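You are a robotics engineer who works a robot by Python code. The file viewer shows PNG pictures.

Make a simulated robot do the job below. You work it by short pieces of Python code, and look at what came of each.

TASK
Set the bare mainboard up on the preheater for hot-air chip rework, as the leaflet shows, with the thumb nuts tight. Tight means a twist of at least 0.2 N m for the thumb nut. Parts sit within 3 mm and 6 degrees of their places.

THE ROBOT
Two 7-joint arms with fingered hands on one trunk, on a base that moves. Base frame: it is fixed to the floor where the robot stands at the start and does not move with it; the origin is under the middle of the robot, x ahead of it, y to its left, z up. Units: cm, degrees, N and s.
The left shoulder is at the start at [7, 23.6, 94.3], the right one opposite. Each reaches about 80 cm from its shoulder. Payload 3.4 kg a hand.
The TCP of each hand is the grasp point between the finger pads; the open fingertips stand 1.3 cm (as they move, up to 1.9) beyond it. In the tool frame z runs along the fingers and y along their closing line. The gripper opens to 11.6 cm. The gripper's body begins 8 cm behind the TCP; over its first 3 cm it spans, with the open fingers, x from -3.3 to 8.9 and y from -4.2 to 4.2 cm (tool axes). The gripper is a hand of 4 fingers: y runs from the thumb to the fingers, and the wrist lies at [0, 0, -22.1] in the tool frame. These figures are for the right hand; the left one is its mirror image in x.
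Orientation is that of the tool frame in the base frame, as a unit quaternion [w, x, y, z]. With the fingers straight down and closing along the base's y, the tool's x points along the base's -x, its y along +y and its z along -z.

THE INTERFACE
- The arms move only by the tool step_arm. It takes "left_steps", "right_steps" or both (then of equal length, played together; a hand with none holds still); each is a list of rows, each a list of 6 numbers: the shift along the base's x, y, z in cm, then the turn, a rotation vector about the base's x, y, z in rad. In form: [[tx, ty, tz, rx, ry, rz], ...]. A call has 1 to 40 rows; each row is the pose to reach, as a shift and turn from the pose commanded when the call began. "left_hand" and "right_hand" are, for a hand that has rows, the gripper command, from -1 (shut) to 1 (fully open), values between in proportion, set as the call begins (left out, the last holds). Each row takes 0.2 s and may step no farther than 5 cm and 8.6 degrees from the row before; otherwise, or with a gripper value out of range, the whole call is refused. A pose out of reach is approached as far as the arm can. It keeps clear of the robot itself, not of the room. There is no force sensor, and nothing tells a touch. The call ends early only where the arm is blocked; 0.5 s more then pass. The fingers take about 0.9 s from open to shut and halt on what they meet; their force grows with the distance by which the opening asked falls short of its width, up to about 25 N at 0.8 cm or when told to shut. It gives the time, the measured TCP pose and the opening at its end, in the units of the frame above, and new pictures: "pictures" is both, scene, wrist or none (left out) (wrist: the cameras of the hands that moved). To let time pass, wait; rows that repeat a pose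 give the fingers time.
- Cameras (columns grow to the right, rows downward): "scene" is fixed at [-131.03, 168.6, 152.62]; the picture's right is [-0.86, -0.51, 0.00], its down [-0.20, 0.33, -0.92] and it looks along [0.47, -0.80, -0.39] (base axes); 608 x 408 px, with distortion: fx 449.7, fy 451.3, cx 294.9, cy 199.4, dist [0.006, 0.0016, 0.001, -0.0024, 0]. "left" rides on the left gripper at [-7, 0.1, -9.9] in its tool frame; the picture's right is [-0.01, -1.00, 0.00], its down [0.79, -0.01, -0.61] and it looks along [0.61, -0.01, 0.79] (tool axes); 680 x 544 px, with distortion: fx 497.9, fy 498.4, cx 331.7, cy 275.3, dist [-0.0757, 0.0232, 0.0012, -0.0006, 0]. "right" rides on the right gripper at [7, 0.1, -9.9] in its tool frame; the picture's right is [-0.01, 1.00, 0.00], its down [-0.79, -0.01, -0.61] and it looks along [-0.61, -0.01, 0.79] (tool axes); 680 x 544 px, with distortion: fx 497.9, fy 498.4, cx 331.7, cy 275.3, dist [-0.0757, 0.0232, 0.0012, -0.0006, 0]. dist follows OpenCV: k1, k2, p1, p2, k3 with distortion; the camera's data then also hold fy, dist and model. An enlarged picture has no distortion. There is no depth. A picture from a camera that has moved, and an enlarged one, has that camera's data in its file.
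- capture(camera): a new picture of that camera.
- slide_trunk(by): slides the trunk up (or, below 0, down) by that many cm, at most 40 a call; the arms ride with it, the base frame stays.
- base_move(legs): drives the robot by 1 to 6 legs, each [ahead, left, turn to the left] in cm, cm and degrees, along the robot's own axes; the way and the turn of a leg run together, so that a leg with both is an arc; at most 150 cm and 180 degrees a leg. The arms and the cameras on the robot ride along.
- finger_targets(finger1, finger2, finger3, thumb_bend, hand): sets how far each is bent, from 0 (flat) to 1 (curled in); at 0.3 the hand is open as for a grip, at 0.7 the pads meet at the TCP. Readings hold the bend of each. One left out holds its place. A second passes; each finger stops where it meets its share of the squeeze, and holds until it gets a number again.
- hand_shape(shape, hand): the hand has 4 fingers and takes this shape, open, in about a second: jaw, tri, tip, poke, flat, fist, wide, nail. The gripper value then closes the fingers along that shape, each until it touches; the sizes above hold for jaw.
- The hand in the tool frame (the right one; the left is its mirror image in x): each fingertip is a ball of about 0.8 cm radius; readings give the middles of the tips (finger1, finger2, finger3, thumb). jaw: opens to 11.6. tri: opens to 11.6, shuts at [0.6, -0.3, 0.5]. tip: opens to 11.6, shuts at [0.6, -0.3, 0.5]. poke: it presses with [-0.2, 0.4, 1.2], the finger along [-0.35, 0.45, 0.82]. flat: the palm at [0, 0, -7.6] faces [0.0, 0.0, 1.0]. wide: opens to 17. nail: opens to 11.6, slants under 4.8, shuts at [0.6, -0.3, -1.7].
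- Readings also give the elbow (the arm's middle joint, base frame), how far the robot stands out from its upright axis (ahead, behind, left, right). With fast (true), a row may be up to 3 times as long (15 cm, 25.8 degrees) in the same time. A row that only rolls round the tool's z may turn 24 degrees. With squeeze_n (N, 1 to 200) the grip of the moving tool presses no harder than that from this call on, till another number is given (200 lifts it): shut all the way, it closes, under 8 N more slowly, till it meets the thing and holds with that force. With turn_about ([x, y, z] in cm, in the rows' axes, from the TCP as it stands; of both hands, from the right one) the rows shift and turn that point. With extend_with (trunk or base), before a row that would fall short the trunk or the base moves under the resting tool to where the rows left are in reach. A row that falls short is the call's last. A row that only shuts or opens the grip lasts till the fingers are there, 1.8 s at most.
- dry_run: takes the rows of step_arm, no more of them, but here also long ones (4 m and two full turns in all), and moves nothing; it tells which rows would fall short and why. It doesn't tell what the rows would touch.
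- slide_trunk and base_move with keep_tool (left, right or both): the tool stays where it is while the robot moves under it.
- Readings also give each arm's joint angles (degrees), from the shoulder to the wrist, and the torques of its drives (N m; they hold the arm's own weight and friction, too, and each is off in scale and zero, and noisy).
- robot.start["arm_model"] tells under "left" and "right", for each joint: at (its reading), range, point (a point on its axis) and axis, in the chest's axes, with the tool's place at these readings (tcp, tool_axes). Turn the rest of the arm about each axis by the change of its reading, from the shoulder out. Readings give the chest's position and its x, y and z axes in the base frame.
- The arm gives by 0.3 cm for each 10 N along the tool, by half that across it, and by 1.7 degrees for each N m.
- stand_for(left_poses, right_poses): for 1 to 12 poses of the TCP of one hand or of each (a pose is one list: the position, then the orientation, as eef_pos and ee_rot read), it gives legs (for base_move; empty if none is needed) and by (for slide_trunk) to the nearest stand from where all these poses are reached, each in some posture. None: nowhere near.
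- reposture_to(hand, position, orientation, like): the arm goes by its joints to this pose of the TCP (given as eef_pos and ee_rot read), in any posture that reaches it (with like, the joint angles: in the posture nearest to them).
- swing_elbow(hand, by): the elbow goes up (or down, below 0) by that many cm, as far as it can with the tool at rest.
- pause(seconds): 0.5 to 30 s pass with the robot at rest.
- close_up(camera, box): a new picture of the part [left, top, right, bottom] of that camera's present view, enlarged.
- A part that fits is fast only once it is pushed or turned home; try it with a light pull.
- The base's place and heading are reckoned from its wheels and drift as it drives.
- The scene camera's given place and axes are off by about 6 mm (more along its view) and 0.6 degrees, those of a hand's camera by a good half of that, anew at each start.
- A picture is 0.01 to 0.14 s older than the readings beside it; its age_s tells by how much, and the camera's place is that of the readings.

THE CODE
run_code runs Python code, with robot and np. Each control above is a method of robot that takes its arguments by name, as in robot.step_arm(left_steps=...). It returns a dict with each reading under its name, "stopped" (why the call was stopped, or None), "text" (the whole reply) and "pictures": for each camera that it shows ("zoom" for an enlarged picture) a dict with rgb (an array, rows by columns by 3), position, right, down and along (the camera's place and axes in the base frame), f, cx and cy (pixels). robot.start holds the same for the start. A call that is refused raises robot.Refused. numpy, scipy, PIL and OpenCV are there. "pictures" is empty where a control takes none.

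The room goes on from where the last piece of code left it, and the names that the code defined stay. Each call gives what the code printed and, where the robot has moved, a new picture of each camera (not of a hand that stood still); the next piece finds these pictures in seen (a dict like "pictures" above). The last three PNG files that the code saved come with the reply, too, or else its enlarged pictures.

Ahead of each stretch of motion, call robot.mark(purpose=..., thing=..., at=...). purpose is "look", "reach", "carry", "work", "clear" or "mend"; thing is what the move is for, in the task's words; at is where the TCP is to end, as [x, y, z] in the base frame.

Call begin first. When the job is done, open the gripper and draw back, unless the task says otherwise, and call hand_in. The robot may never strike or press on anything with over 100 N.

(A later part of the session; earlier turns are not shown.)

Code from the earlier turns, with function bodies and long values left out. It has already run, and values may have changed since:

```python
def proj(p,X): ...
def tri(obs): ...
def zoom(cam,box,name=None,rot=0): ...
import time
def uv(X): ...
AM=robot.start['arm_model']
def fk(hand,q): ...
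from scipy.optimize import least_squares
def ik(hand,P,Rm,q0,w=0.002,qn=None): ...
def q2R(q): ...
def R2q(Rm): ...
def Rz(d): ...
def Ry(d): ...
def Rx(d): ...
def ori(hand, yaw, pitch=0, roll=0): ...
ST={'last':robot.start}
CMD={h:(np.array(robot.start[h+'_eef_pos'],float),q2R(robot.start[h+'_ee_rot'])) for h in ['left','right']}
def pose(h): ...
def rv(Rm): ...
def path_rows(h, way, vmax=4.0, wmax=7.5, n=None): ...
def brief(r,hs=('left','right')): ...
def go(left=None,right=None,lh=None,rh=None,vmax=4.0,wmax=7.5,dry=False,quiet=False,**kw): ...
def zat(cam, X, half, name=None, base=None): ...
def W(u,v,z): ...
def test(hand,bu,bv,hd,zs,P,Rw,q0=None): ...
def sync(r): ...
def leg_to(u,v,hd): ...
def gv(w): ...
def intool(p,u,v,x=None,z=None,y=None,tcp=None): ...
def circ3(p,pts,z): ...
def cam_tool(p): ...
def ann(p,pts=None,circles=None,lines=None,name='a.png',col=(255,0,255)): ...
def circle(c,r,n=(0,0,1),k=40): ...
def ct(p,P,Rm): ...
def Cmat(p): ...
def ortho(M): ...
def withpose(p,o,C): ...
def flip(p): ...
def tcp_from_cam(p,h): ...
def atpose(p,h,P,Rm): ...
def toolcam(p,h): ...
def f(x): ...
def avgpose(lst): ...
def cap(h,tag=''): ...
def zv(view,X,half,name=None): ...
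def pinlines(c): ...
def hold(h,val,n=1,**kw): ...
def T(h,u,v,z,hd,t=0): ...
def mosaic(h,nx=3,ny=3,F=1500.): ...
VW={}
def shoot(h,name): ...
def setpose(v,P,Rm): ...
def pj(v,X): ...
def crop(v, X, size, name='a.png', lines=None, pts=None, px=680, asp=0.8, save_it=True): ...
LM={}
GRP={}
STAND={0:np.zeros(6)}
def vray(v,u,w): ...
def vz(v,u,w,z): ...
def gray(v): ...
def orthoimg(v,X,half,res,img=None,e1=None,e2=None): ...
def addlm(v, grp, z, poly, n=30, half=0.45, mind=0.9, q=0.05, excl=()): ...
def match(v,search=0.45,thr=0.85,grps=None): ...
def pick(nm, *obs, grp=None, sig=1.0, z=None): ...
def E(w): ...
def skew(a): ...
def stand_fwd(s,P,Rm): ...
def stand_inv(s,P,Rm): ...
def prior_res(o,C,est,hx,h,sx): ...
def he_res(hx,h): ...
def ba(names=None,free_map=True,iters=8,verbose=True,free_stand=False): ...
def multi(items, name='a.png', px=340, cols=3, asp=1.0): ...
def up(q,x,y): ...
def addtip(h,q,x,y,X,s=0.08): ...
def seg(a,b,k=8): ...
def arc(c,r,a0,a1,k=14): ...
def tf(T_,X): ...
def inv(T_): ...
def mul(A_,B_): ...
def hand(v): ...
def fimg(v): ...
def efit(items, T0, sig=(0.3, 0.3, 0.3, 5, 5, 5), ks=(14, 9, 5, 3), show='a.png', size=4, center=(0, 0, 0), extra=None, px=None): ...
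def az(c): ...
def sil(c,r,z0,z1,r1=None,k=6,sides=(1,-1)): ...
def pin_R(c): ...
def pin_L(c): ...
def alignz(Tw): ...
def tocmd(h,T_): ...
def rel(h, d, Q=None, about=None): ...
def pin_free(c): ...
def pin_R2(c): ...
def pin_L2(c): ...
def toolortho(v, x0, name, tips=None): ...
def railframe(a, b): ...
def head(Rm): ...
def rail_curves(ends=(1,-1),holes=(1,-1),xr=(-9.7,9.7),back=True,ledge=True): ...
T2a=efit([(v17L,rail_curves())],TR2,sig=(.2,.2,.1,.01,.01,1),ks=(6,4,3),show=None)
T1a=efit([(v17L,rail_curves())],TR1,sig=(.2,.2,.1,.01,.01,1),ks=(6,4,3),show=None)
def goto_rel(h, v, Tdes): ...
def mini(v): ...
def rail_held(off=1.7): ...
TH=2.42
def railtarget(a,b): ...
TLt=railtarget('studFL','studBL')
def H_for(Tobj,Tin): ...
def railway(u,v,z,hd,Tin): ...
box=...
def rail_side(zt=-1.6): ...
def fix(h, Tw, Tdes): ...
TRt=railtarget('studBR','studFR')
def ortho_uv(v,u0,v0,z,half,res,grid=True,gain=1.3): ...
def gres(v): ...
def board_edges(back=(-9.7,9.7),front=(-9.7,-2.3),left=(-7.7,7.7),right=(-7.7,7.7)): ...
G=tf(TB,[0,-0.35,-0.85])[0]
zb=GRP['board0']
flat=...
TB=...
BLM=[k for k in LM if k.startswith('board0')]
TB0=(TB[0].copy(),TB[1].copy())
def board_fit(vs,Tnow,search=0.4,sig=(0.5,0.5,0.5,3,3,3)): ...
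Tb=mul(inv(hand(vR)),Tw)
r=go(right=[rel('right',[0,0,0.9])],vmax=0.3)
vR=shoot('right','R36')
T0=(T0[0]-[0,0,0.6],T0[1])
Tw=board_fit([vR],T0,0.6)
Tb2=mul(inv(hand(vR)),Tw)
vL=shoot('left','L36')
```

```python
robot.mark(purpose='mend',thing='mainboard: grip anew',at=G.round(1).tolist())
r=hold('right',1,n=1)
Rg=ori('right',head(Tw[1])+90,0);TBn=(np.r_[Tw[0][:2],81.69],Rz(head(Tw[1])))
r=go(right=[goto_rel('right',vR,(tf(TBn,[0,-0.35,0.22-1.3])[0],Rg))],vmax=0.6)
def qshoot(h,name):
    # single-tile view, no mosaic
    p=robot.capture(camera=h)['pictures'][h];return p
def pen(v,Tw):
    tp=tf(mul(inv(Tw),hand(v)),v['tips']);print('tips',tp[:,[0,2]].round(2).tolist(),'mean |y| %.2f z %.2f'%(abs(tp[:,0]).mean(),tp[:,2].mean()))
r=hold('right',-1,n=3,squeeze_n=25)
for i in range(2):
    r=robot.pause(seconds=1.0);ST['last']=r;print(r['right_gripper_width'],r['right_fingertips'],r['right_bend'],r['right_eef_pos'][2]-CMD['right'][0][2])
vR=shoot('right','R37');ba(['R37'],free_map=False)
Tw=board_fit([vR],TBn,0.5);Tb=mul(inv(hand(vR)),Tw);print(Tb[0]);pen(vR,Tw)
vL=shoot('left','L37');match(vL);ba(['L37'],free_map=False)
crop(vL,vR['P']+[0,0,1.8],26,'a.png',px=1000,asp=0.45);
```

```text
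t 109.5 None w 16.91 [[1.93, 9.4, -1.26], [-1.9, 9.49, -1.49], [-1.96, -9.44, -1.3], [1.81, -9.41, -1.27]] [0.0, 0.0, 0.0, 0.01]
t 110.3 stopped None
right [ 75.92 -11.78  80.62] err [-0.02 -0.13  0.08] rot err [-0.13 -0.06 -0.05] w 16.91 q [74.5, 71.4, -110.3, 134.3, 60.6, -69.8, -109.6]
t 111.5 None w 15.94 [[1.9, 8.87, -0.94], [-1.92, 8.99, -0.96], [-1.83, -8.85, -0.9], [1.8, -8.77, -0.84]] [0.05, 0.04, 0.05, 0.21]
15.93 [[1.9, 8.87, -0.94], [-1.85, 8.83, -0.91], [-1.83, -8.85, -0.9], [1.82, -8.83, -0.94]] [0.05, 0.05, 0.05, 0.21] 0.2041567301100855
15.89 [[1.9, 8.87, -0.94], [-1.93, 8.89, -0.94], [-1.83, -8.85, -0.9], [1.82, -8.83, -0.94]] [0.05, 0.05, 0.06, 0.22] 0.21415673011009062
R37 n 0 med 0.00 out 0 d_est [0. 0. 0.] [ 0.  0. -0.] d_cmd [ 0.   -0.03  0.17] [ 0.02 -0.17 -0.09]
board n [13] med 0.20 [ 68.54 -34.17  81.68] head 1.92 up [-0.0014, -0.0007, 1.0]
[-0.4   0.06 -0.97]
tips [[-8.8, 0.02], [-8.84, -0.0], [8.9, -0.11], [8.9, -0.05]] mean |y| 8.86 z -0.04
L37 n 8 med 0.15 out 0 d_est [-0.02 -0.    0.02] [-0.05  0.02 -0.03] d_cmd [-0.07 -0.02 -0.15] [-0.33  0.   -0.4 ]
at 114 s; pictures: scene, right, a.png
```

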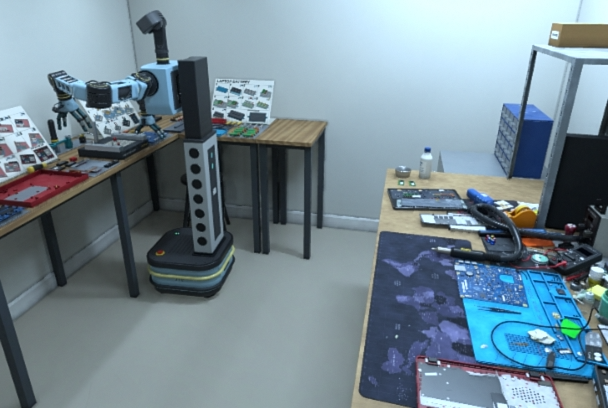

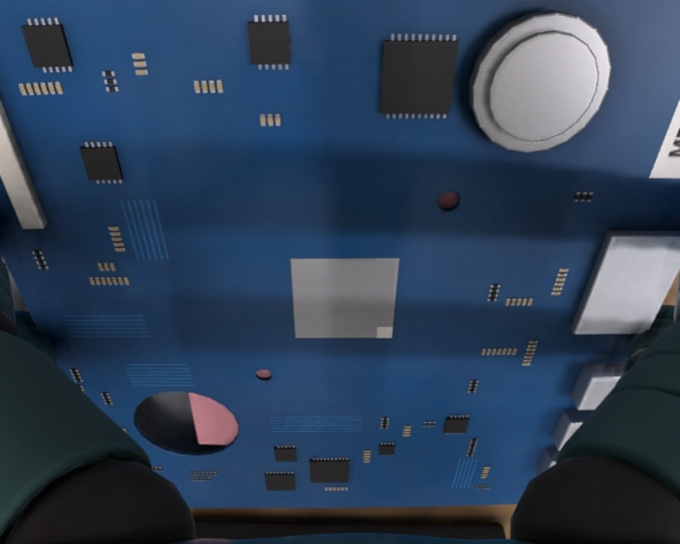

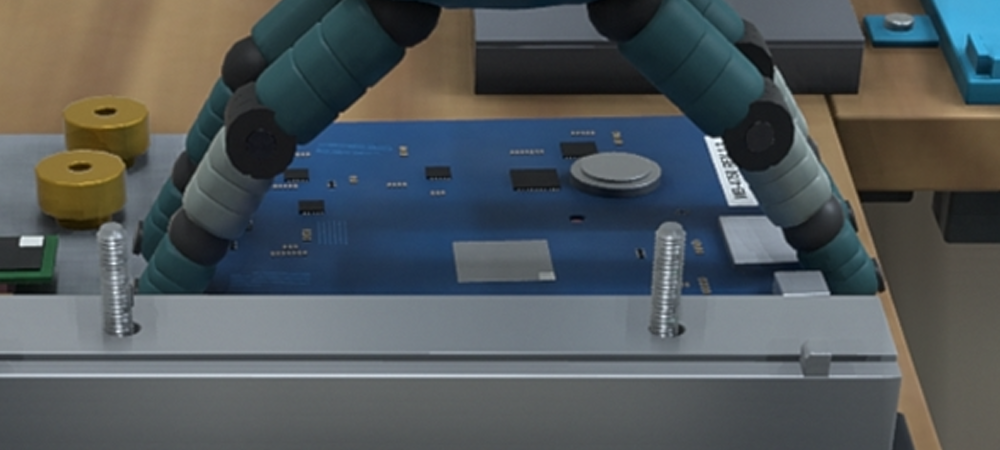

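```python
r=robot.finger_targets(finger1=0.3,finger2=0.3,finger3=0.3,thumb_bend=0.3,hand='right');ST['last']=r
print(r['stopped'],r['right_gripper_width'],r['right_fingertips'],r['right_bend'],r['right_eef_pos'][2]-CMD['right'][0][2])
print([l for l in r['text'].split('\n') if not l.startswith('left')][:4])
vR=shoot('right','R38');ba(['R38'],free_map=False)
Tw=board_fit([vR],Tw,0.4);Tb=mul(inv(hand(vR)),Tw);print(Tb[0]);pen(vR,Tw)
vL=shoot('left','L38');match(vL);ba(['L38'],free_map=False)
crop(vL,vR['P']+[0,0,1.8],26,'a.png',px=1000,asp=0.45);
```

```text
None 15.81 [[1.94, 8.95, -0.9], [-1.93, 8.89, -0.94], [-1.88, -8.59, -0.65], [1.8, -8.44, -0.53]] [0.04, 0.04, 0.08, 0.18] 0.5141567301100878
['clock: 114.5', 'right_eef_pos: [75.91, -11.71, 81.05]', 'right_ee_rot: [0.001, 0.82, -0.572, 0.004]', 'right_gripper_width: 15.81']
R38 n 0 med 0.00 out 0 d_est [0. 0. 0.] [ 0.  0. -0.] d_cmd [-0.07  0.01  0.51] [-0.07 -0.51 -0.05]
board n [13] med 0.21 [ 68.24 -34.12  81.79] head 1.64 up [-0.001, -0.0006, 1.0]
[-0.39  0.29 -0.75]
tips [[-8.63, 0.16], [-8.61, 0.16], [8.87, -0.11], [8.75, -0.19]] mean |y| 8.72 z 0.00
L38 n 8 med 0.09 out 0 d_est [-0.02 -0.01  0.02] [-0.05  0.   -0.04] d_cmd [-0.11  0.03 -0.16] [-0.35 -0.02 -0.41]
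at 114 s; pictures: scene, a.png
```

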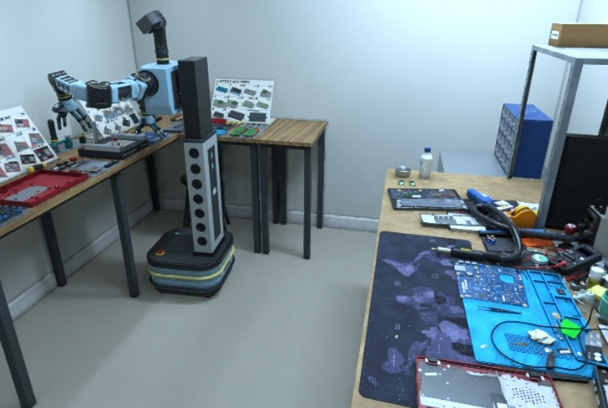

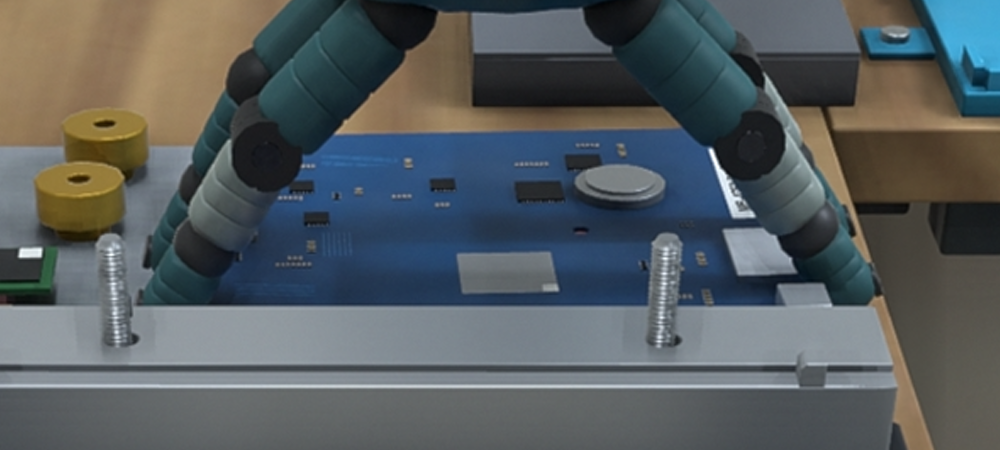

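```python
robot.mark(purpose='carry',thing='mainboard onto the rails',at=W(71.8,-7.6,85.9).round(1).tolist())
r=go(right=[rel('right',[0,0,1.15])],vmax=0.2);print(r['right_fingertips'],r['right_bend'])
vR=shoot('right','R39');ba(['R39'],free_map=False)
T0=mul(hand(vR),Tb);T0=(T0[0]-[0,0,0.3],T0[1])
Tw=board_fit([vR],T0,0.7);Tb=mul(inv(hand(vR)),Tw);print(Tb[0]);pen(vR,Tw)
vL=shoot('left','L39');match(vL);ba(['L39'],free_map=False)
crop(vL,vR['P']+[0,0,1.5],26,'a.png',px=1000,asp=0.45);
```

```text
t 116.2 stopped None
right [ 76.11 -11.72  81.83] err [ 0.17 -0.07  0.14] rot err [-0.28  0.32 -0.15] w 14.49 q [75.9, 72.5, -109.1, 135.2, 63.3, -71.5, -110.9]
[[1.89, 8.42, -0.57], [-1.9, 8.48, -0.49], [-1.92, -7.79, -0.14], [1.92, -7.66, -0.09]] [0.1, 0.09, 0.16, 0.26]
R39 n 0 med 0.00 out 0 d_est [0. 0. 0.] [-0. -0.  0.] d_cmd [ 0.12 -0.06  0.11] [-0.29  0.3  -0.06]
board n [12] med 0.12 [ 67.75 -34.26  81.66] head 0.93 up [-0.0017, 0.0008, 1.0]
[-0.42  0.95  0.15]
tips [[-7.41, 0.83], [-7.55, 0.73], [8.71, 0.16], [8.66, 0.13]] mean |y| 8.08 z 0.46
L39 n 8 med 0.13 out 0 d_est [-0.02 -0.01  0.02] [-0.05  0.02 -0.04] d_cmd [-0.07  0.01 -0.14] [-0.34  0.   -0.41]
at 116 s; pictures: scene, right, a.png
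```

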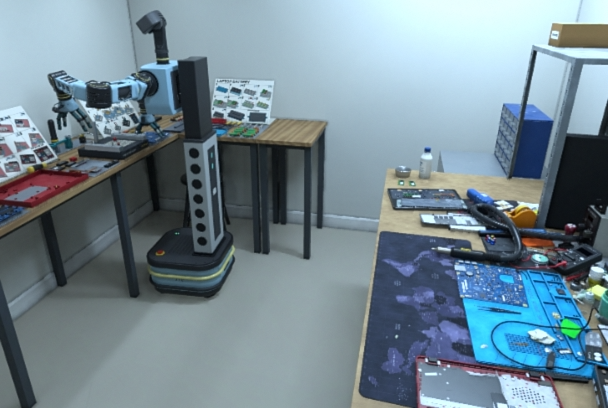

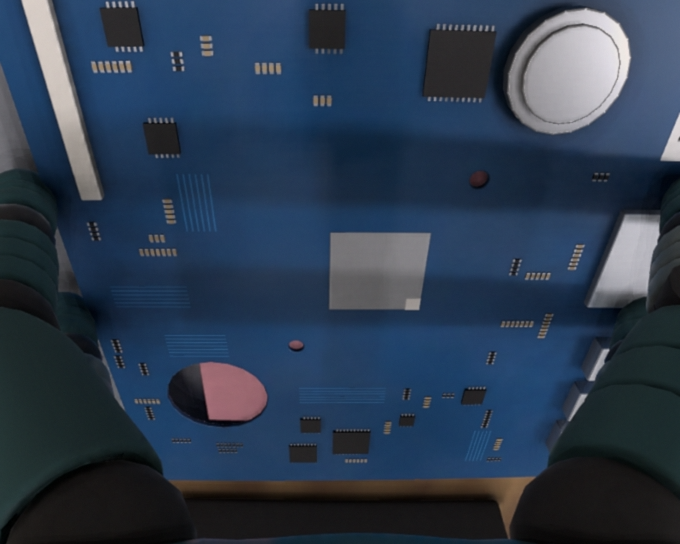

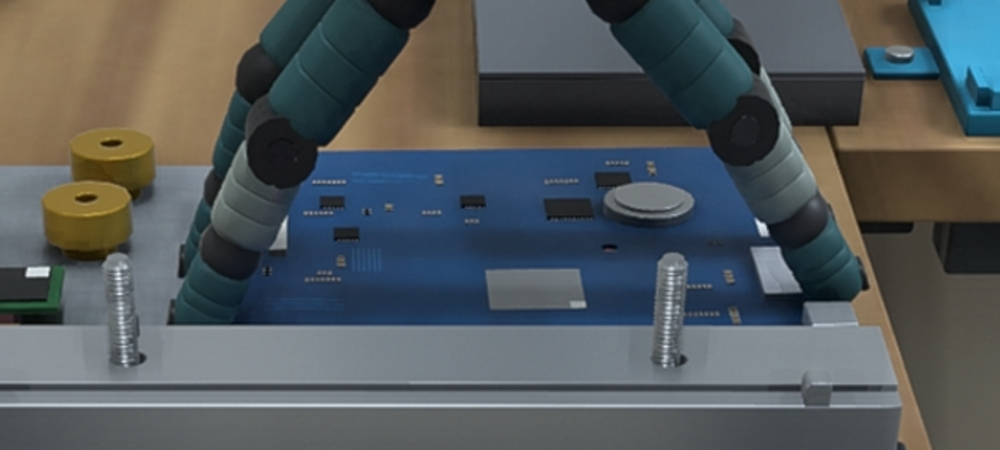

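```python
robot.mark(purpose='mend',thing='mainboard: let go to take it with two hands',at=(CMD['right'][0]+[0,0,4]).round(1).tolist())
r=go(right=[rel('right',[0,0,0.4]),rel('right',[0,0,4])],rh=1,vmax=1.0)
vR=shoot('right','R40');ba(['R40'],free_map=False)
TBn=board_fit([vR],Tw,0.6);mini(vR)
def chain(h,q,B,Rb):
    P,Rm,pts=fk(h,q);return [Rb@p+B for p in (pts[1],pts[3],pts[5],P-8*Rm[:,2])]
def segd(a,b,c,d):
    t=np.linspace(0,1,12)[:,None];return np.linalg.norm((a+(b-a)*t)[:,None]-(c+(d-c)*t)[None],axis=2).min()
def backpose(h,Tb_,y=0.0,yt=5.3,lean=10,dx=0.0,dz=0.0):
    hd=head(Tb_[1])+(90 if h=='right' else -90);Rh=E(np.radians(lean)*Tb_[1][:,1])@ori(h,hd,0)
    s=np.sign(Rh[:,1]@Tb_[1][:,0]);tip=tf(Tb_,[8.8+dx,y,-0.31+dz])[0]
    return (tip-Rh@np.array([0,s*yt,0.5]),Rh)
def frontpose(h,Tb_,y=0.0,lean=2,dx=0.0,dz=0.0):
    Rh=ori(h,head(Tb_[1]),lean);tip=tf(Tb_,[-8.8-dx,y,-0.31+dz])[0]
    return (tip-Rh@np.array([-1.9 if h=='right' else 1.9,0,0.5]),Rh)
TBt=(np.r_[(TLt[0][:2]+TRt[0][:2])/2,TLt[0][2]],Rz(17.04));print(uv(TBt[0]))
def evalstand(bu,bv,hd,zs,back,Ts):
    B=W(bu,bv,zs);Rb=Rz(18+hd);front='left' if back=='right' else 'right';worst=[9e9,0,9e9]
    for Tb_ in Ts:
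        ch={}
        for h,Hp in ((back,backpose(back,Tb_)),(front,frontpose(front,Tb_))):
            j7={('right',True):-120,('right',False):-30,('left',True):40,('left',False):130}[(h,h==back)]
            q0=np.array([100,40,-105,100,85,-75,j7] if h=='right' else [100,40,-105,100,-85,75,j7],float)
            q,e=ik(h,Rb.T@(Hp[0]-B),Rb.T@Hp[1],q0);lo,hi=np.array(AM[h]['range']).T
            worst[0]=min(worst[0],min((q-lo).min(),(hi-q).min(),q[3]-25));worst[1]=max(worst[1],e);ch[h]=chain(h,q,B,Rb)
        worst[2]=min(worst[2],min(segd(ch['left'][i],ch['left'][i+1],ch['right'][j],ch['right'][j+1]) for i in range(3) for j in range(3)))
    return np.round(worst,1)
upz=lambda T_,z:(np.r_[T_[0][:2],z],T_[1])
t0=time.time()
for back in ['left','right']:
  for bu,bv,hd in [(37.2,-13,3.3),(30,-20,0),(27,-20,0),(27,-22,-15),(30,-15,-25),(27,-22,15),(24,-22,0),(31,-22,-15)]:
    for zs in [112,124]:
        print(back,bu,bv,hd,zs,'pick',evalstand(bu,bv,hd,zs,back,[TBn,upz(TBn,90.7)]),'place',evalstand(bu,bv,hd,zs,back,[TBt,upz(TBt,90.7)]))
print(time.time()-t0)
```

```text
t 117.5 stopped None
right [ 75.85 -11.87  85.68] err [-0.09 -0.22 -0.01] rot err [-0.04 -0.13 -0.15] w 16.86 q [79.5, 76.0, -105.4, 140.2, 68.2, -76.3, -111.5]
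R40 n 0 med 0.00 out 0 d_est [0. 0. 0.] [-0. -0. -0.] d_cmd [-0.09 -0.15 -0.01] [ 0.   -0.15 -0.1 ]
board n [21] med 0.20 [ 67.5  -34.25  81.72] head 0.94 up [0.0003, -0.0015, 1.0]
[71.81 -7.32 86.89]
left 37.2 -13 3.3 112 pick [ 1.  10.5  5.4] place [21.1  0.  16.1]
left 37.2 -13 3.3 124 pick [1.  7.4 9.2] place [25.5  0.  16.1]
left 30 -20 0 112 pick [ 1.   2.1 14.3] place [15.   0.  14.9]
left 30 -20 0 124 pick [ 1.   0.4 15.9] place [12.9  0.  15.5]
left 27 -20 0 112 pick [ 1.  0. 16.] place [15.4  0.  13.8]
left 27 -20 0 124 pick [ 1.   1.8 15.1] place [12.9  0.  14.4]
left 27 -22 -15 112 pick [17.1  0.  16.1] place [ 1.   2.7 16.7]
left 27 -22 -15 124 pick [21.7  0.  16.1] place [ 1.   2.6 16.9]
left 30 -15 -25 112 pick [15.3  0.  16.1] place [ 1.   0.8 16.2]
left 30 -15 -25 124 pick [19.8  0.  16.1] place [ 1.   0.3 16.1]
left 27 -22 15 112 pick [1.  5.4 9.8] place [21.2  0.  10.3]
left 27 -22 15 124 pick [ 1.   6.7 12. ] place [23.4  0.  10.8]
left 24 -22 0 112 pick [ 1.   0.2 14.6] place [10.9  0.  12.1]
left 24 -22 0 124 pick [ 1.   2.1 14.6] place [ 7.9  0.  12.7]
left 31 -22 -15 112 pick [ 8.8  0.  16.1] place [ 1.   2.3 16.3]
left 31 -22 -15 124 pick [13.7  0.  16.1] place [ 1.   1.9 16.5]
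right 37.2 -13 3.3 112 pick [ 1.  11.3 12.1] place [ 1.   0.  16.1]
right 37.2 -13 3.3 124 pick [ 1.   4.2 15.5] place [ 1.   0.5 15.9]
right 30 -20 0 112 pick [ 1.   4.9 13.6] place [ 1.   0.  15.8]
right 30 -20 0 124 pick [ 1.   5.8 12.8] place [ 1.   0.5 15.1]
right 27 -20 0 112 pick [ 1.   3.7 14. ] place [ 1.   0.9 14.3]
right 27 -20 0 124 pick [ 1.   5.3 11.4] place [ 1.   2.  14.3]
right 27 -22 -15 112 pick [ 1.   1.4 13. ] place [ 1.   8.8 11.2]
right 27 -22 -15 124 pick [1.  5.6 8.6] place [ 1.   9.6 12.7]
right 30 -15 -25 112 pick [ 1.   3.4 10.6] place [1.  7.5 8.4]
right 30 -15 -25 124 pick [1.  7.5 6.3] place [ 1.   8.2 10.3]
right 27 -22 15 112 pick [ 1.   2.4 15.4] place [10.8  0.  16.1]
right 27 -22 15 124 pick [ 1.   0.1 16.1] place [ 9.4  0.  16.1]
right 24 -22 0 112 pick [ 1.   1.8 14.1] place [ 1.   3.7 13.9]
right 24 -22 0 124 pick [ 1.   3.6 12.3] place [ 1.   4.8 13.3]
right 31 -22 -15 112 pick [ 1.   2.9 13.8] place [1. 7. 9.]
right 31 -22 -15 124 pick [1.  6.8 9.7] place [ 1.   7.7 11.3]
8.330896854400635
at 118 s; pictures: scene, right, z.png
```

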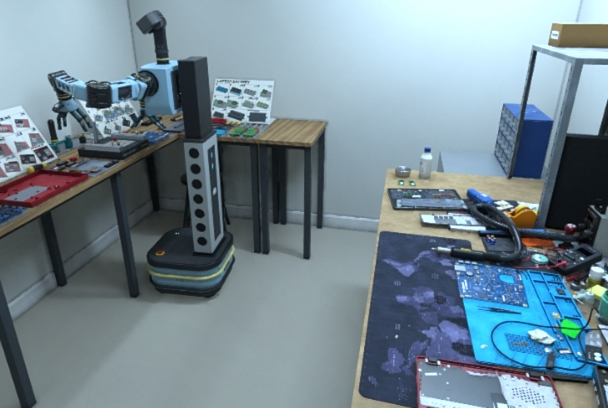

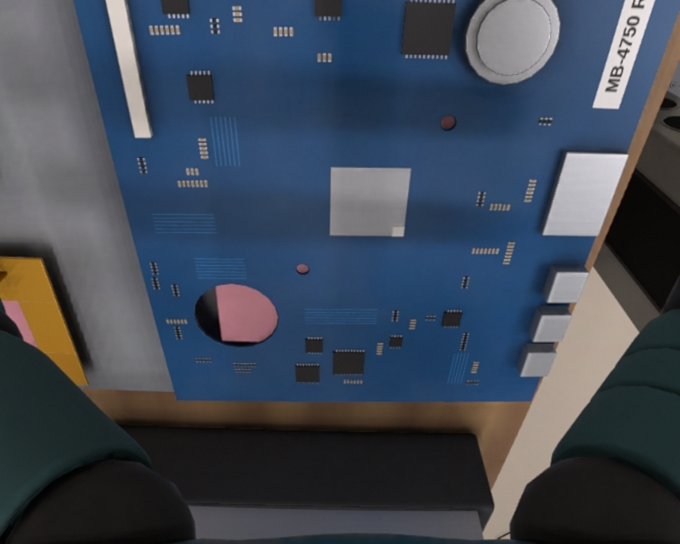

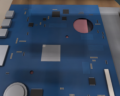

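```python
res=[]
for bu in [26,29,32]:
  for bv in [-13,-17,-21]:
    for hd in [-3,-8,-13]:
      for zs in [112,118]:
        a=evalstand(bu,bv,hd,zs,'left',[TBn,upz(TBn,90.7)]);b=evalstand(bu,bv,hd,zs,'left',[TBt,upz(TBt,90.7)])
        res.append((min(a[0],b[0])-20*max(a[1],b[1]),bu,bv,hd,zs,a.tolist(),b.tolist()))
for x in sorted(res,reverse=True)[:10]: print(x)
def pl(Hp): return [float(x) for x in Hp[0]]+R2q(Hp[1])
Ts=[TBn,upz(TBn,90.7),upz(TBt,90.7),TBt]
r=robot.stand_for(left_poses=[pl(backpose('left',T_)) for T_ in Ts],right_poses=[pl(frontpose('right',T_)) for T_ in Ts]);print(r['text'])
mini(vR)
```

```text
(np.float64(7.2), 26, -17, -8, 112, [7.2, 0.0, 16.1], [11.9, 0.0, 15.0])
(np.float64(7.0), 26, -21, -3, 112, [7.0, 0.0, 16.1], [9.5, 0.0, 13.6])
(np.float64(6.7), 29, -17, -13, 112, [7.1, 0.0, 16.1], [6.7, 0.0, 16.1])
(np.float64(6.4), 29, -13, -13, 118, [6.4, 0.0, 16.1], [13.9, 0.0, 16.1])
(np.float64(5.8), 26, -17, -13, 112, [13.7, 0.0, 16.1], [5.8, 0.0, 15.4])
(np.float64(5.7), 29, -17, -13, 118, [8.2, 0.0, 16.1], [5.7, 0.0, 16.1])
(np.float64(5.4), 29, -13, -13, 112, [5.4, 0.0, 16.1], [14.9, 0.0, 16.1])
(np.float64(5.2), 26, -21, -3, 118, [5.2, 0.0, 16.1], [8.4, 0.0, 14.0])
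(np.float64(4.7), 26, -17, -13, 118, [14.7, 0.0, 16.1], [4.7, 0.0, 15.7])
(np.float64(4.5), 26, -13, -13, 112, [4.5, 0.0, 16.1], [14.2, 0.0, 16.0])
legs: [[0.0, 0.0, -30.0]]
by: 10.0
at 118 s; pictures: scene, z.png
```

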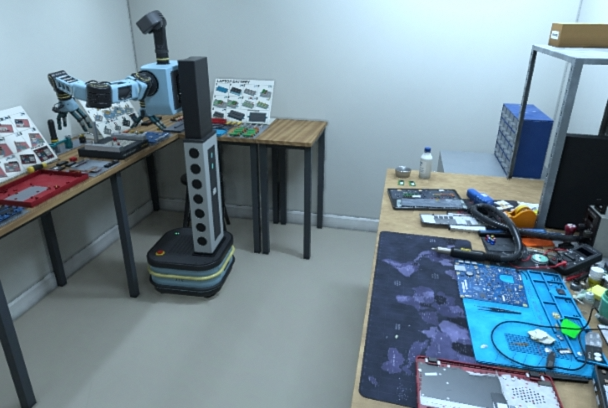

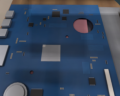

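```python
for bu,bv,hd in [(29,-15,-13),(28,-15,-12),(27.5,-15,-11)]:
    _fp=frontpose
    frontpose=lambda h,T_,y=0,lean=8,dx=0,dz=0,_f=_fp: _f(h,T_,y,lean,dx,dz)
    print(bu,bv,hd,evalstand(bu,bv,hd,118.3,'left',[TBn,upz(TBn,91.7)]),evalstand(bu,bv,hd,118.3,'left',[TBt,upz(TBt,91.7)]))
    frontpose=_fp
robot.mark(purpose='mend',thing='mainboard: stand for a two-handed hold',at=frontpose('right',TBn,lean=8)[0].round(1).tolist())
lg=leg_to(28,-15,18-12);print(lg)
r=robot.base_move(legs=[lg]);sync(r);print(r['stopped'],uv(np.array(r['robot x, y, heading'])),uv(CMD['right'][0]),uv(CMD['left'][0]))
ST['stand']=1;STAND[1]=np.zeros(6)
vL=shoot('left','L41');vR=shoot('right','R41');print(match(vL,0.45),match(vR,0.45))
multi([(vL,W(72,-7,85),30,None,[l['X'] for k,l in LM.items() if not k.startswith('board')]),(vR,TBn[0],30,[tf(TBn,c) for c in board_edges()])],'a.png',px=500);
```

```text
29 -15 -13 [ 2.  0. 17.] [ 9.7  0.  17. ]
28 -15 -12 [ 3.2  0.  17. ] [10.7  0.  17. ]
27.5 -15 -11 [ 3.4  0.  17. ] [11.7  0.  17. ]
[-9.010852458110486, -2.614601890284064, -15.3]
None [ 28.17 -15.1    5.8 ] [ 52.2  -44.17  85.76] [ 70.48   9.76 101.02]
19 0
at 119 s; pictures: scene, right, left, a.png
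```

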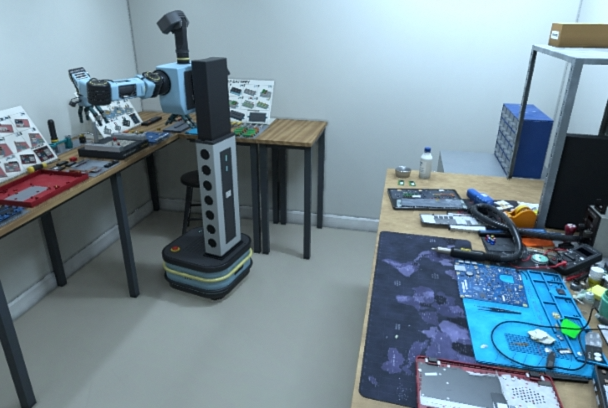

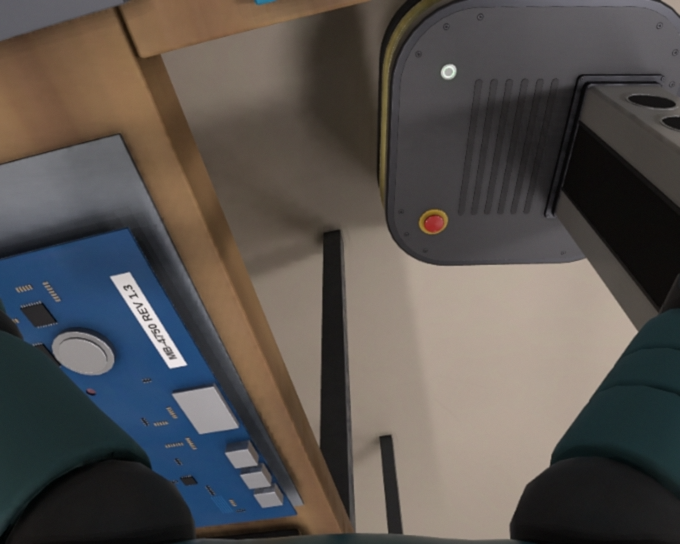

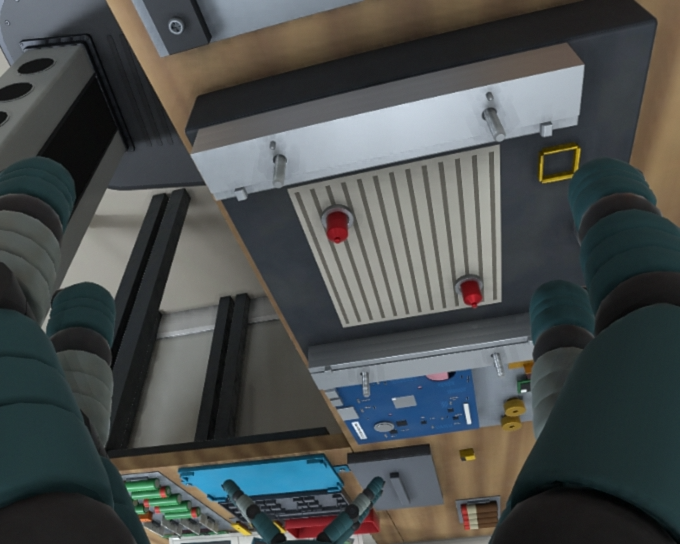

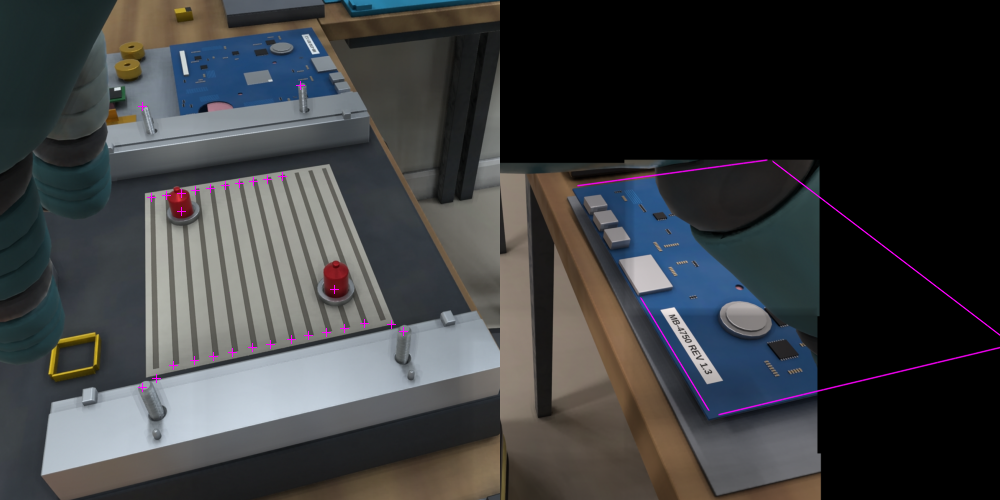

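```python
def loc(vs,verbose=True,free_stand=False):
    ba([v['name'] for v in vs],free_map=False,free_stand=free_stand,verbose=verbose)
def initpose(v):
    setpose(v,*stand_fwd(v['stand'],*v['est']))
_shoot=shoot
def shoot(h,name):
    v=_shoot(h,name);initpose(v);return v
loc([vL],free_stand=True);print(match(vL,0.2));loc([vL],free_stand=True);print(STAND[1][:3],np.degrees(STAND[1][3:]))
initpose(vR)
def rail_full(c):
    cs=[seg([-9.7,-1.6,0],[9.7,-1.6,0],24)]+[seg([s*10,-1.4,0],[s*10,1.0,0],6) for s in (1,-1)]
    if c[1]>0: cs+=[seg([-7.5,1.8,-0.16],[7.5,1.8,-0.16],20),seg([-9.6,1.8,-TH],[9.6,1.8,-TH],20)]
    else: cs+=[seg([-9.6,-1.6,-TH],[9.6,-1.6,-TH],20)]
    return cs
v32=VW['R32']
TLs=efit([(vL,rail_full),(v32,rail_full),(VW['L33'],rail_full)],TLt,sig=(.1,.1,.05,.01,.01,.5),ks=(5,3),show=None);print(uv(TLs[0]-TLt[0]),head(TLs[1])-head(TLt[1]))
TRs=efit([(vL,rail_full),(v32,rail_full),(VW['L33'],rail_full)],TRt,sig=(.1,.1,.05,.01,.01,.5),ks=(5,3),show=None);print(uv(TRs[0]-TRt[0]),head(TRs[1])-head(TRt[1]))
def stopbox(s): return box(s*8.1,s*8.6,1.2,1.8,-0.16,0.3)
it=[]
for v,T_,s in [(VW['L17'],T1a,1),(VW['L17'],T2a,1),(vL,TLs,-1),(v32,TRs,1),(v32,TRs,-1),(VW['L33'],TRs,1)]:
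    it.append((v,tf(T_,[s*8.3,1.4,0])[0],2.2,[tf(T_,c) for c in stopbox(s)+[seg([s*7,1.2,0],[s*10,1.2,0])]]))
multi(it,'a.png',px=320);
```

```text
L41 n 19 med 0.12 out 0 d_est [ 0.  0. -0.] [-0.   -0.02  0.  ] d_cmd [-0.01 -0.03 -0.04] [ 0.02  0.02 -0.07]
19
L41 n 19 med 0.10 out 0 d_est [ 0.  0. -0.] [-0.   -0.02  0.  ] d_cmd [-0.01 -0.03 -0.04] [ 0.02  0.02 -0.07]
[ 0.06  0.13 -0.01] [-0.   -0.01  0.03]
efit n 188 med 0.48 in2px 1.00 dx [-0.    0.05  0.03] deg [ 0.   -0.    0.05]
[0.01 0.05 0.03] 0.05271622603135029
efit n 200 med 0.55 in2px 0.99 dx [-0.1  -0.04  0.05] deg [-0.    0.   -0.21]
[-0.1  -0.01  0.05] -0.20929597986557624
at 119 s; pictures: a.png
```

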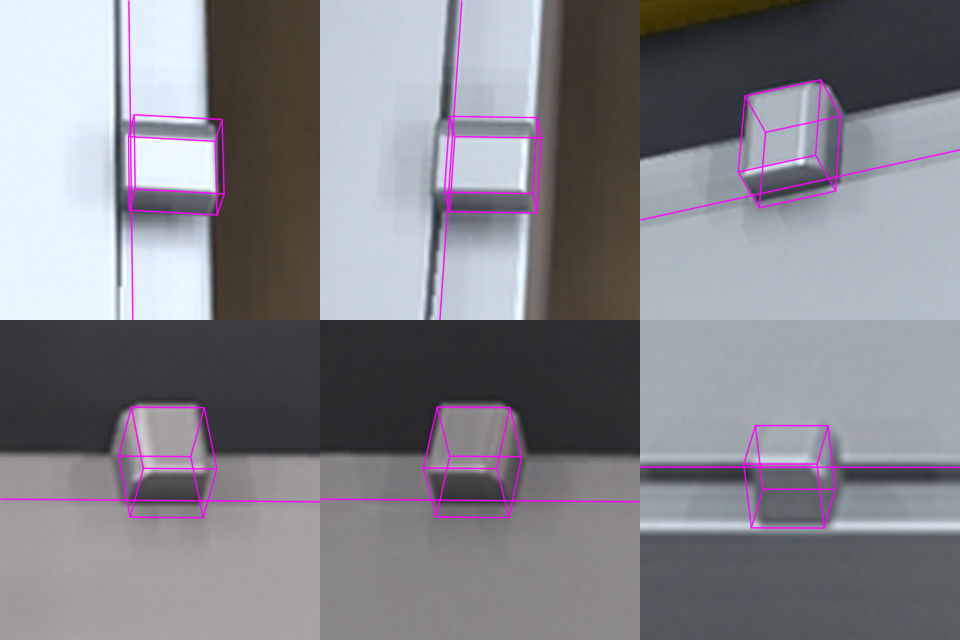

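```python
TBt=(np.r_[(TLs[0][:2]+TRs[0][:2])/2,(TLs[0][2]+TRs[0][2])/2],Rz(16.82));print(uv(TBt[0]))
TBn=(np.r_[TBn[0][:2],81.70],Rz(head(TBn[1])))
def C_(T_): return stand_inv(ST['stand'],*T_)
LEAN=7
def Hb(T_,gap=0.0,dz=0.0): return backpose('left',T_,dx=gap,dz=dz)
def Hf(T_,gap=0.0,dz=0.0): return frontpose('right',T_,lean=LEAN,dx=gap,dz=dz)
r=robot.hand_shape(shape='jaw',hand='right');ST['last']=r
a=C_(Hb(TBn,0.6,3));b=C_(Hf(TBn,0.6,3))
wl=[(W(70,-12,99),ori('left',18-95,5)),(a[0]+W(0,3,8),a[1]),a];wr=[b]
n=max(len(path_rows('left',wl,3.5)),len(path_rows('right',wr,3.5)))
rest=[TBn,upz(TBn,86),(W(67.5,-31.5,91.7),TBn[1]),(W(68,-19,92),TBn[1]),(W(69,-8,92),TBt[1]),upz(TBt,91),TBt]
r=robot.dry_run(left_steps=path_rows('left',wl,n=n)+[path_rows('left',[C_(Hb(T_,-0.35))],n=1)[0] for T_ in rest],right_steps=path_rows('right',wr,n=n)+[path_rows('right',[C_(Hf(T_,-0.35))],n=1)[0] for T_ in rest]);print(n,r['text'][:600])
if 'every row' in r['text']:
    r=go(left=wl,right=wr,lh=gv(9.0),rh=gv(8.0),vmax=3.5)
    vL=shoot('left','L42');vR=shoot('right','R42');print(vL['tips'],vR['tips'])
    for v in (vL,vR):
        T_=board_fit([v],TBn,0.5);print(tf(mul(inv(T_),hand(v)),v['tips']))
mini(vL)
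```

```text
[71.76 -7.29 86.93]
15 every row is in reach
left fingertips at the last pose, as now bent (base frame): [[66.9, 16.0, 88.7], [68.0, 12.3, 88.7], [80.4, 16.1, 86.4], [79.3, 19.6, 86.5]]
right fingertips at the last pose, as now bent (base frame): [[56.9, 18.1, 86.2], [60.5, 19.1, 86.7], [64.4, 6.2, 86.7], [60.8, 5.2, 86.1]]
t 124.6 stopped None
left [ 79.05 -10.53  85.87] err [ 0.3  -0.07  0.06] rot err [ 0.27 -0.    0.11] w 9.15 q [86.1, -13.9, -110.7, 46.2, -69.3, 76.4, 69.5]
right [ 64.11 -15.44  84.67] err [0.13 0.08 0.01] rot err [ 0.2   0.17 -0.11] w 7.91 q [69.3, 52.8, -98.2, 136.8, 56.3, -80.8, -15.1]
[[-1.92  5.3   0.48]
 [ 1.88  5.3   0.52]
 [ 1.88 -5.38  0.48]
 [-1.82 -5.38  0.43]] [[ 1.86  4.84  0.5 ]
 [-1.89  4.83  0.53]
 [-1.89 -4.75  0.53]
 [ 1.93 -4.79  0.38]]
board n [13] med 0.25 [ 67.67 -34.22  81.69] head 0.92 up [0.0023, -0.0003, 1.0]
[[-1.    1.84  4.64]
 [-1.01 -1.96  4.59]
 [ 9.53 -1.94  2.81]
 [ 9.53  1.76  2.87]]
board n [19] med 0.22 [ 67.47 -34.21  81.63] head 0.93 up [0.0004, -0.0003, 1.0]
[[-12.95   4.85   2.24]
 [ -9.23   4.83   2.67]
 [ -9.24  -4.75   2.63]
 [-13.05  -4.78   2.32]]
at 125 s; pictures: scene, right, left, z.png
```

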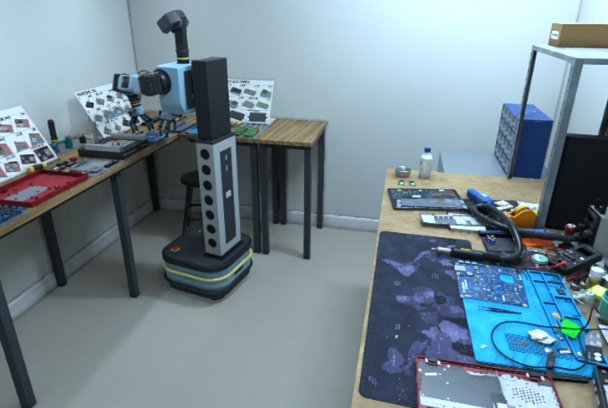

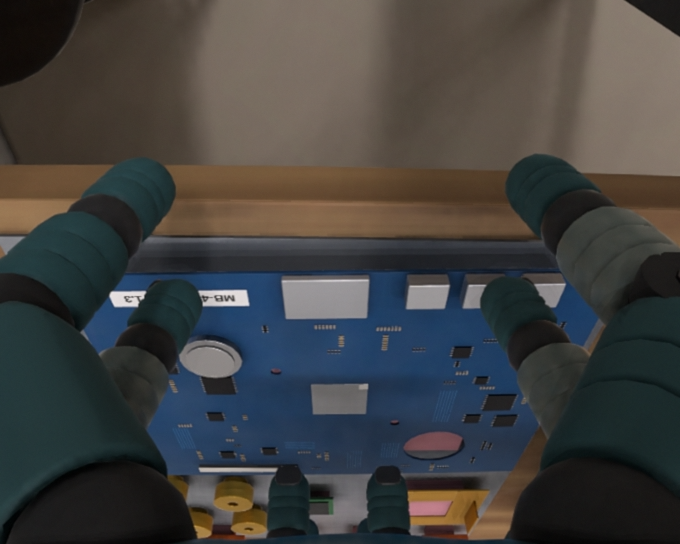

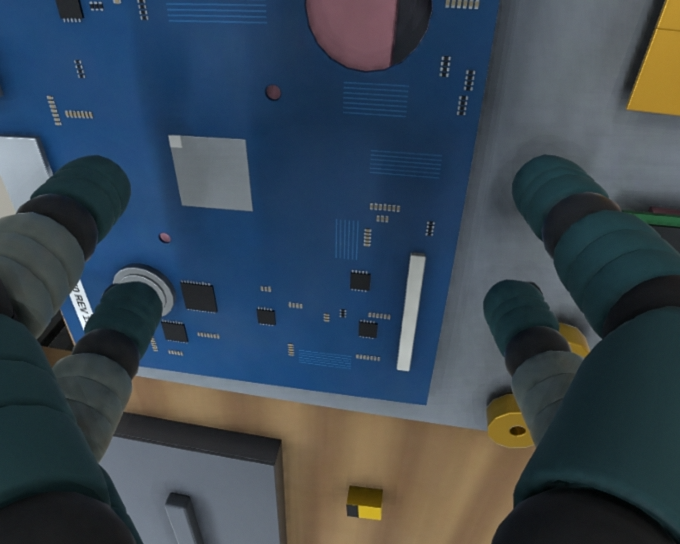

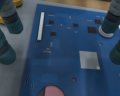

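```python
robot.mark(purpose='reach',thing='mainboard, with two hands',at=Hf(TBn)[0].round(1).tolist())
ex,ez=TBn[1][:,0],np.array([0,0,1.])
wl=[rel('left',-0.35*ex-2.3*ez),rel('left',-0.45*ex-3.12*ez)];wr=[rel('right',0.1*ex-2.1*ez),rel('right',0.15*ex-2.93*ez)]
r=go(left=wl,right=wr,vmax=1.0)
vL=shoot('left','L43');vR=shoot('right','R43')
def tipsB(vs,T0):
    out=[]
    for v in vs:
        T_=board_fit([v],T0,0.5);t=tf(mul(inv(T_),hand(v)),v['tips']);t=t[[2,3]] if v['hand']=='left' else t[[1,2]];print(v['hand'],t.round(2).tolist());out.append((T_,t.mean(0)))
    return out
(Ta,tb),(Tb_,tfr)=tipsB([vL,vR],TBn)
dl=(8.45-tb[0])*ex+(-0.28-tb[2])*ez;dr=(-8.45-tfr[0])*ex+(-0.28-tfr[2])*ez;print(uv(dl),uv(dr))
if np.linalg.norm(dl)<1 and np.linalg.norm(dr)<1:
    r=go(left=[rel('left',dl)],right=[rel('right',dr)],vmax=0.25)
    vL=shoot('left','L44');vR=shoot('right','R44')
    (Ta,tb),(Tb_,tfr)=tipsB([vL,vR],TBn)
mini(vL)
```

```text
t 126.0 stopped None
left [ 78.47 -10.82  82.74] err [ 0.15 -0.21  0.05] rot err [ 0.27 -0.01  0.01] w 9.15 q [82.1, -15.5, -112.4, 43.0, -70.6, 74.1, 68.3]
right [ 64.23 -15.35  81.84] err [0.11 0.12 0.11] rot err [ 0.09  0.15 -0.11] w 7.91 q [66.1, 51.4, -100.5, 133.3, 51.8, -77.9, -15.3]
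board n [11] med 0.26 [ 67.55 -34.29  81.72] head 0.89 up [0.0014, 0.0021, 1.0]
left [[9.07, -1.96, -0.37], [9.08, 1.74, -0.3]]
board n [9] med 0.35 [ 67.45 -34.26  81.79] head 0.83 up [0.0012, -0.0003, 1.0]
right [[-9.1, 4.9, -0.27], [-9.1, -4.68, -0.29]]
[-0.62 -0.01  0.06] [ 0.65  0.01 -0.  ]
t 127.2 stopped None
left [ 78.02 -10.84  82.64] err [ 0.29 -0.03 -0.1 ] rot err [ 0.22 -0.1   0.18] w 9.16 q [82.6, -14.6, -112.6, 45.7, -70.8, 73.4, 70.0]
right [ 64.81 -15.23  81.75] err [0.08 0.03 0.02] rot err [ 0.07  0.26 -0.  ] w 7.91 q [66.3, 50.9, -100.1, 132.1, 52.5, -77.8, -16.0]
board n [16] med 0.42 [ 67.68 -34.22  81.6 ] head 1.02 up [-0.0018, 0.0023, 1.0]
left [[8.58, -2.01, -0.44], [8.55, 1.74, -0.38]]
board n [10] med 0.46 [ 67.59 -34.17  81.68] head 1.02 up [0.0018, -0.0001, 1.0]
right [[-8.58, 4.86, -0.32], [-8.59, -4.72, -0.34]]
at 127 s; pictures: scene, right, left, z.png
```

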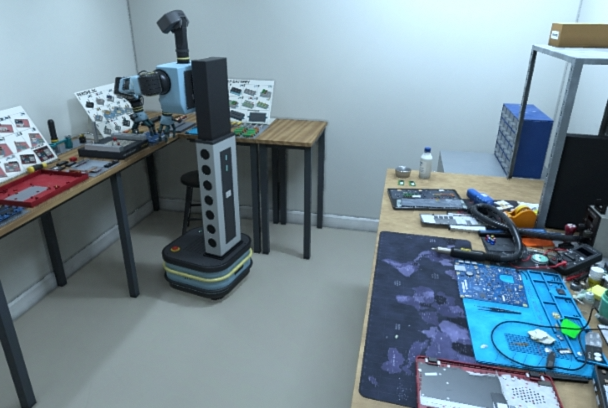

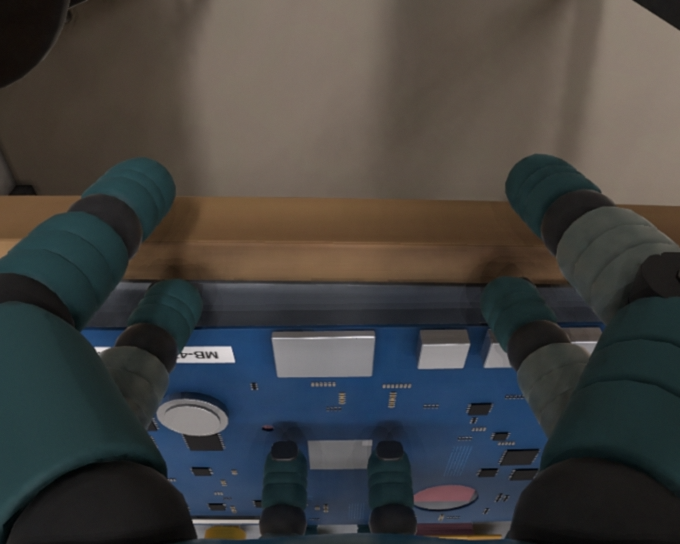

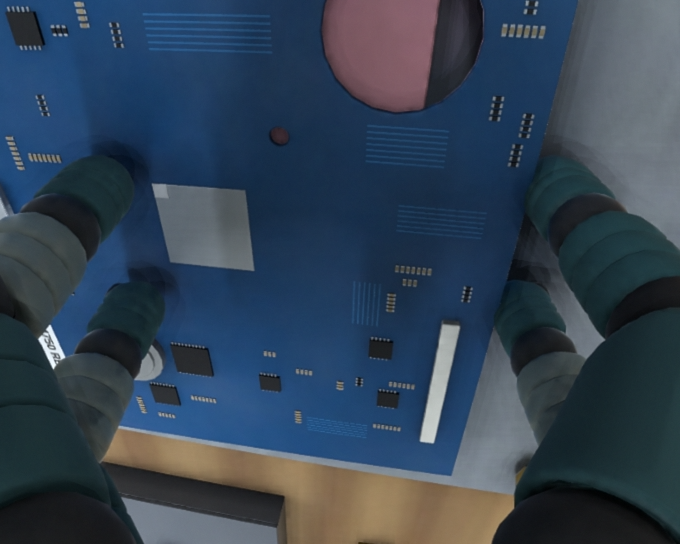

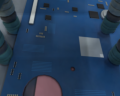

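```python
robot.mark(purpose='carry',thing='mainboard onto the rails',at=Hf(TBt)[0].round(1).tolist())
r=go(left=[rel('left',1.2*ez-0.05*ex)],right=[rel('right',1.2*ez+0.08*ex)],vmax=0.3)
vL=shoot('left','L45');vR=shoot('right','R45')
(Ta,tb),(Tb_,tfr)=tipsB([vL,vR],(Tb_[0]+[0,0,1.0],Tb_[1]))
mini(vL)
```

```text
t 128.9 stopped None
left [ 77.93 -10.69  83.96] err [0.25 0.13 0.02] rot err [ 0.21 -0.1   0.11] w 8.96 q [84.3, -13.4, -111.9, 48.4, -70.6, 73.9, 71.2]
right [ 65.01 -15.19  82.79] err [ 0.2   0.05 -0.14] rot err [ 0.07  0.26 -0.  ] w 7.9 q [67.3, 51.5, -99.1, 133.4, 54.2, -78.9, -16.2]
board n [17] med 0.46 [ 67.69 -34.19  82.93] head 1.32 up [-0.0063, -0.002, 1.0]
left [[8.53, -1.95, -0.31], [8.67, 1.74, -0.4]]
board n [8] med 0.26 [ 67.63 -34.2   82.78] head 1.21 up [-0.0055, -0.0022, 1.0]
right [[-8.54, 4.84, -0.29], [-8.58, -4.74, -0.3]]
at 129 s; pictures: scene, right, left, z.png
```

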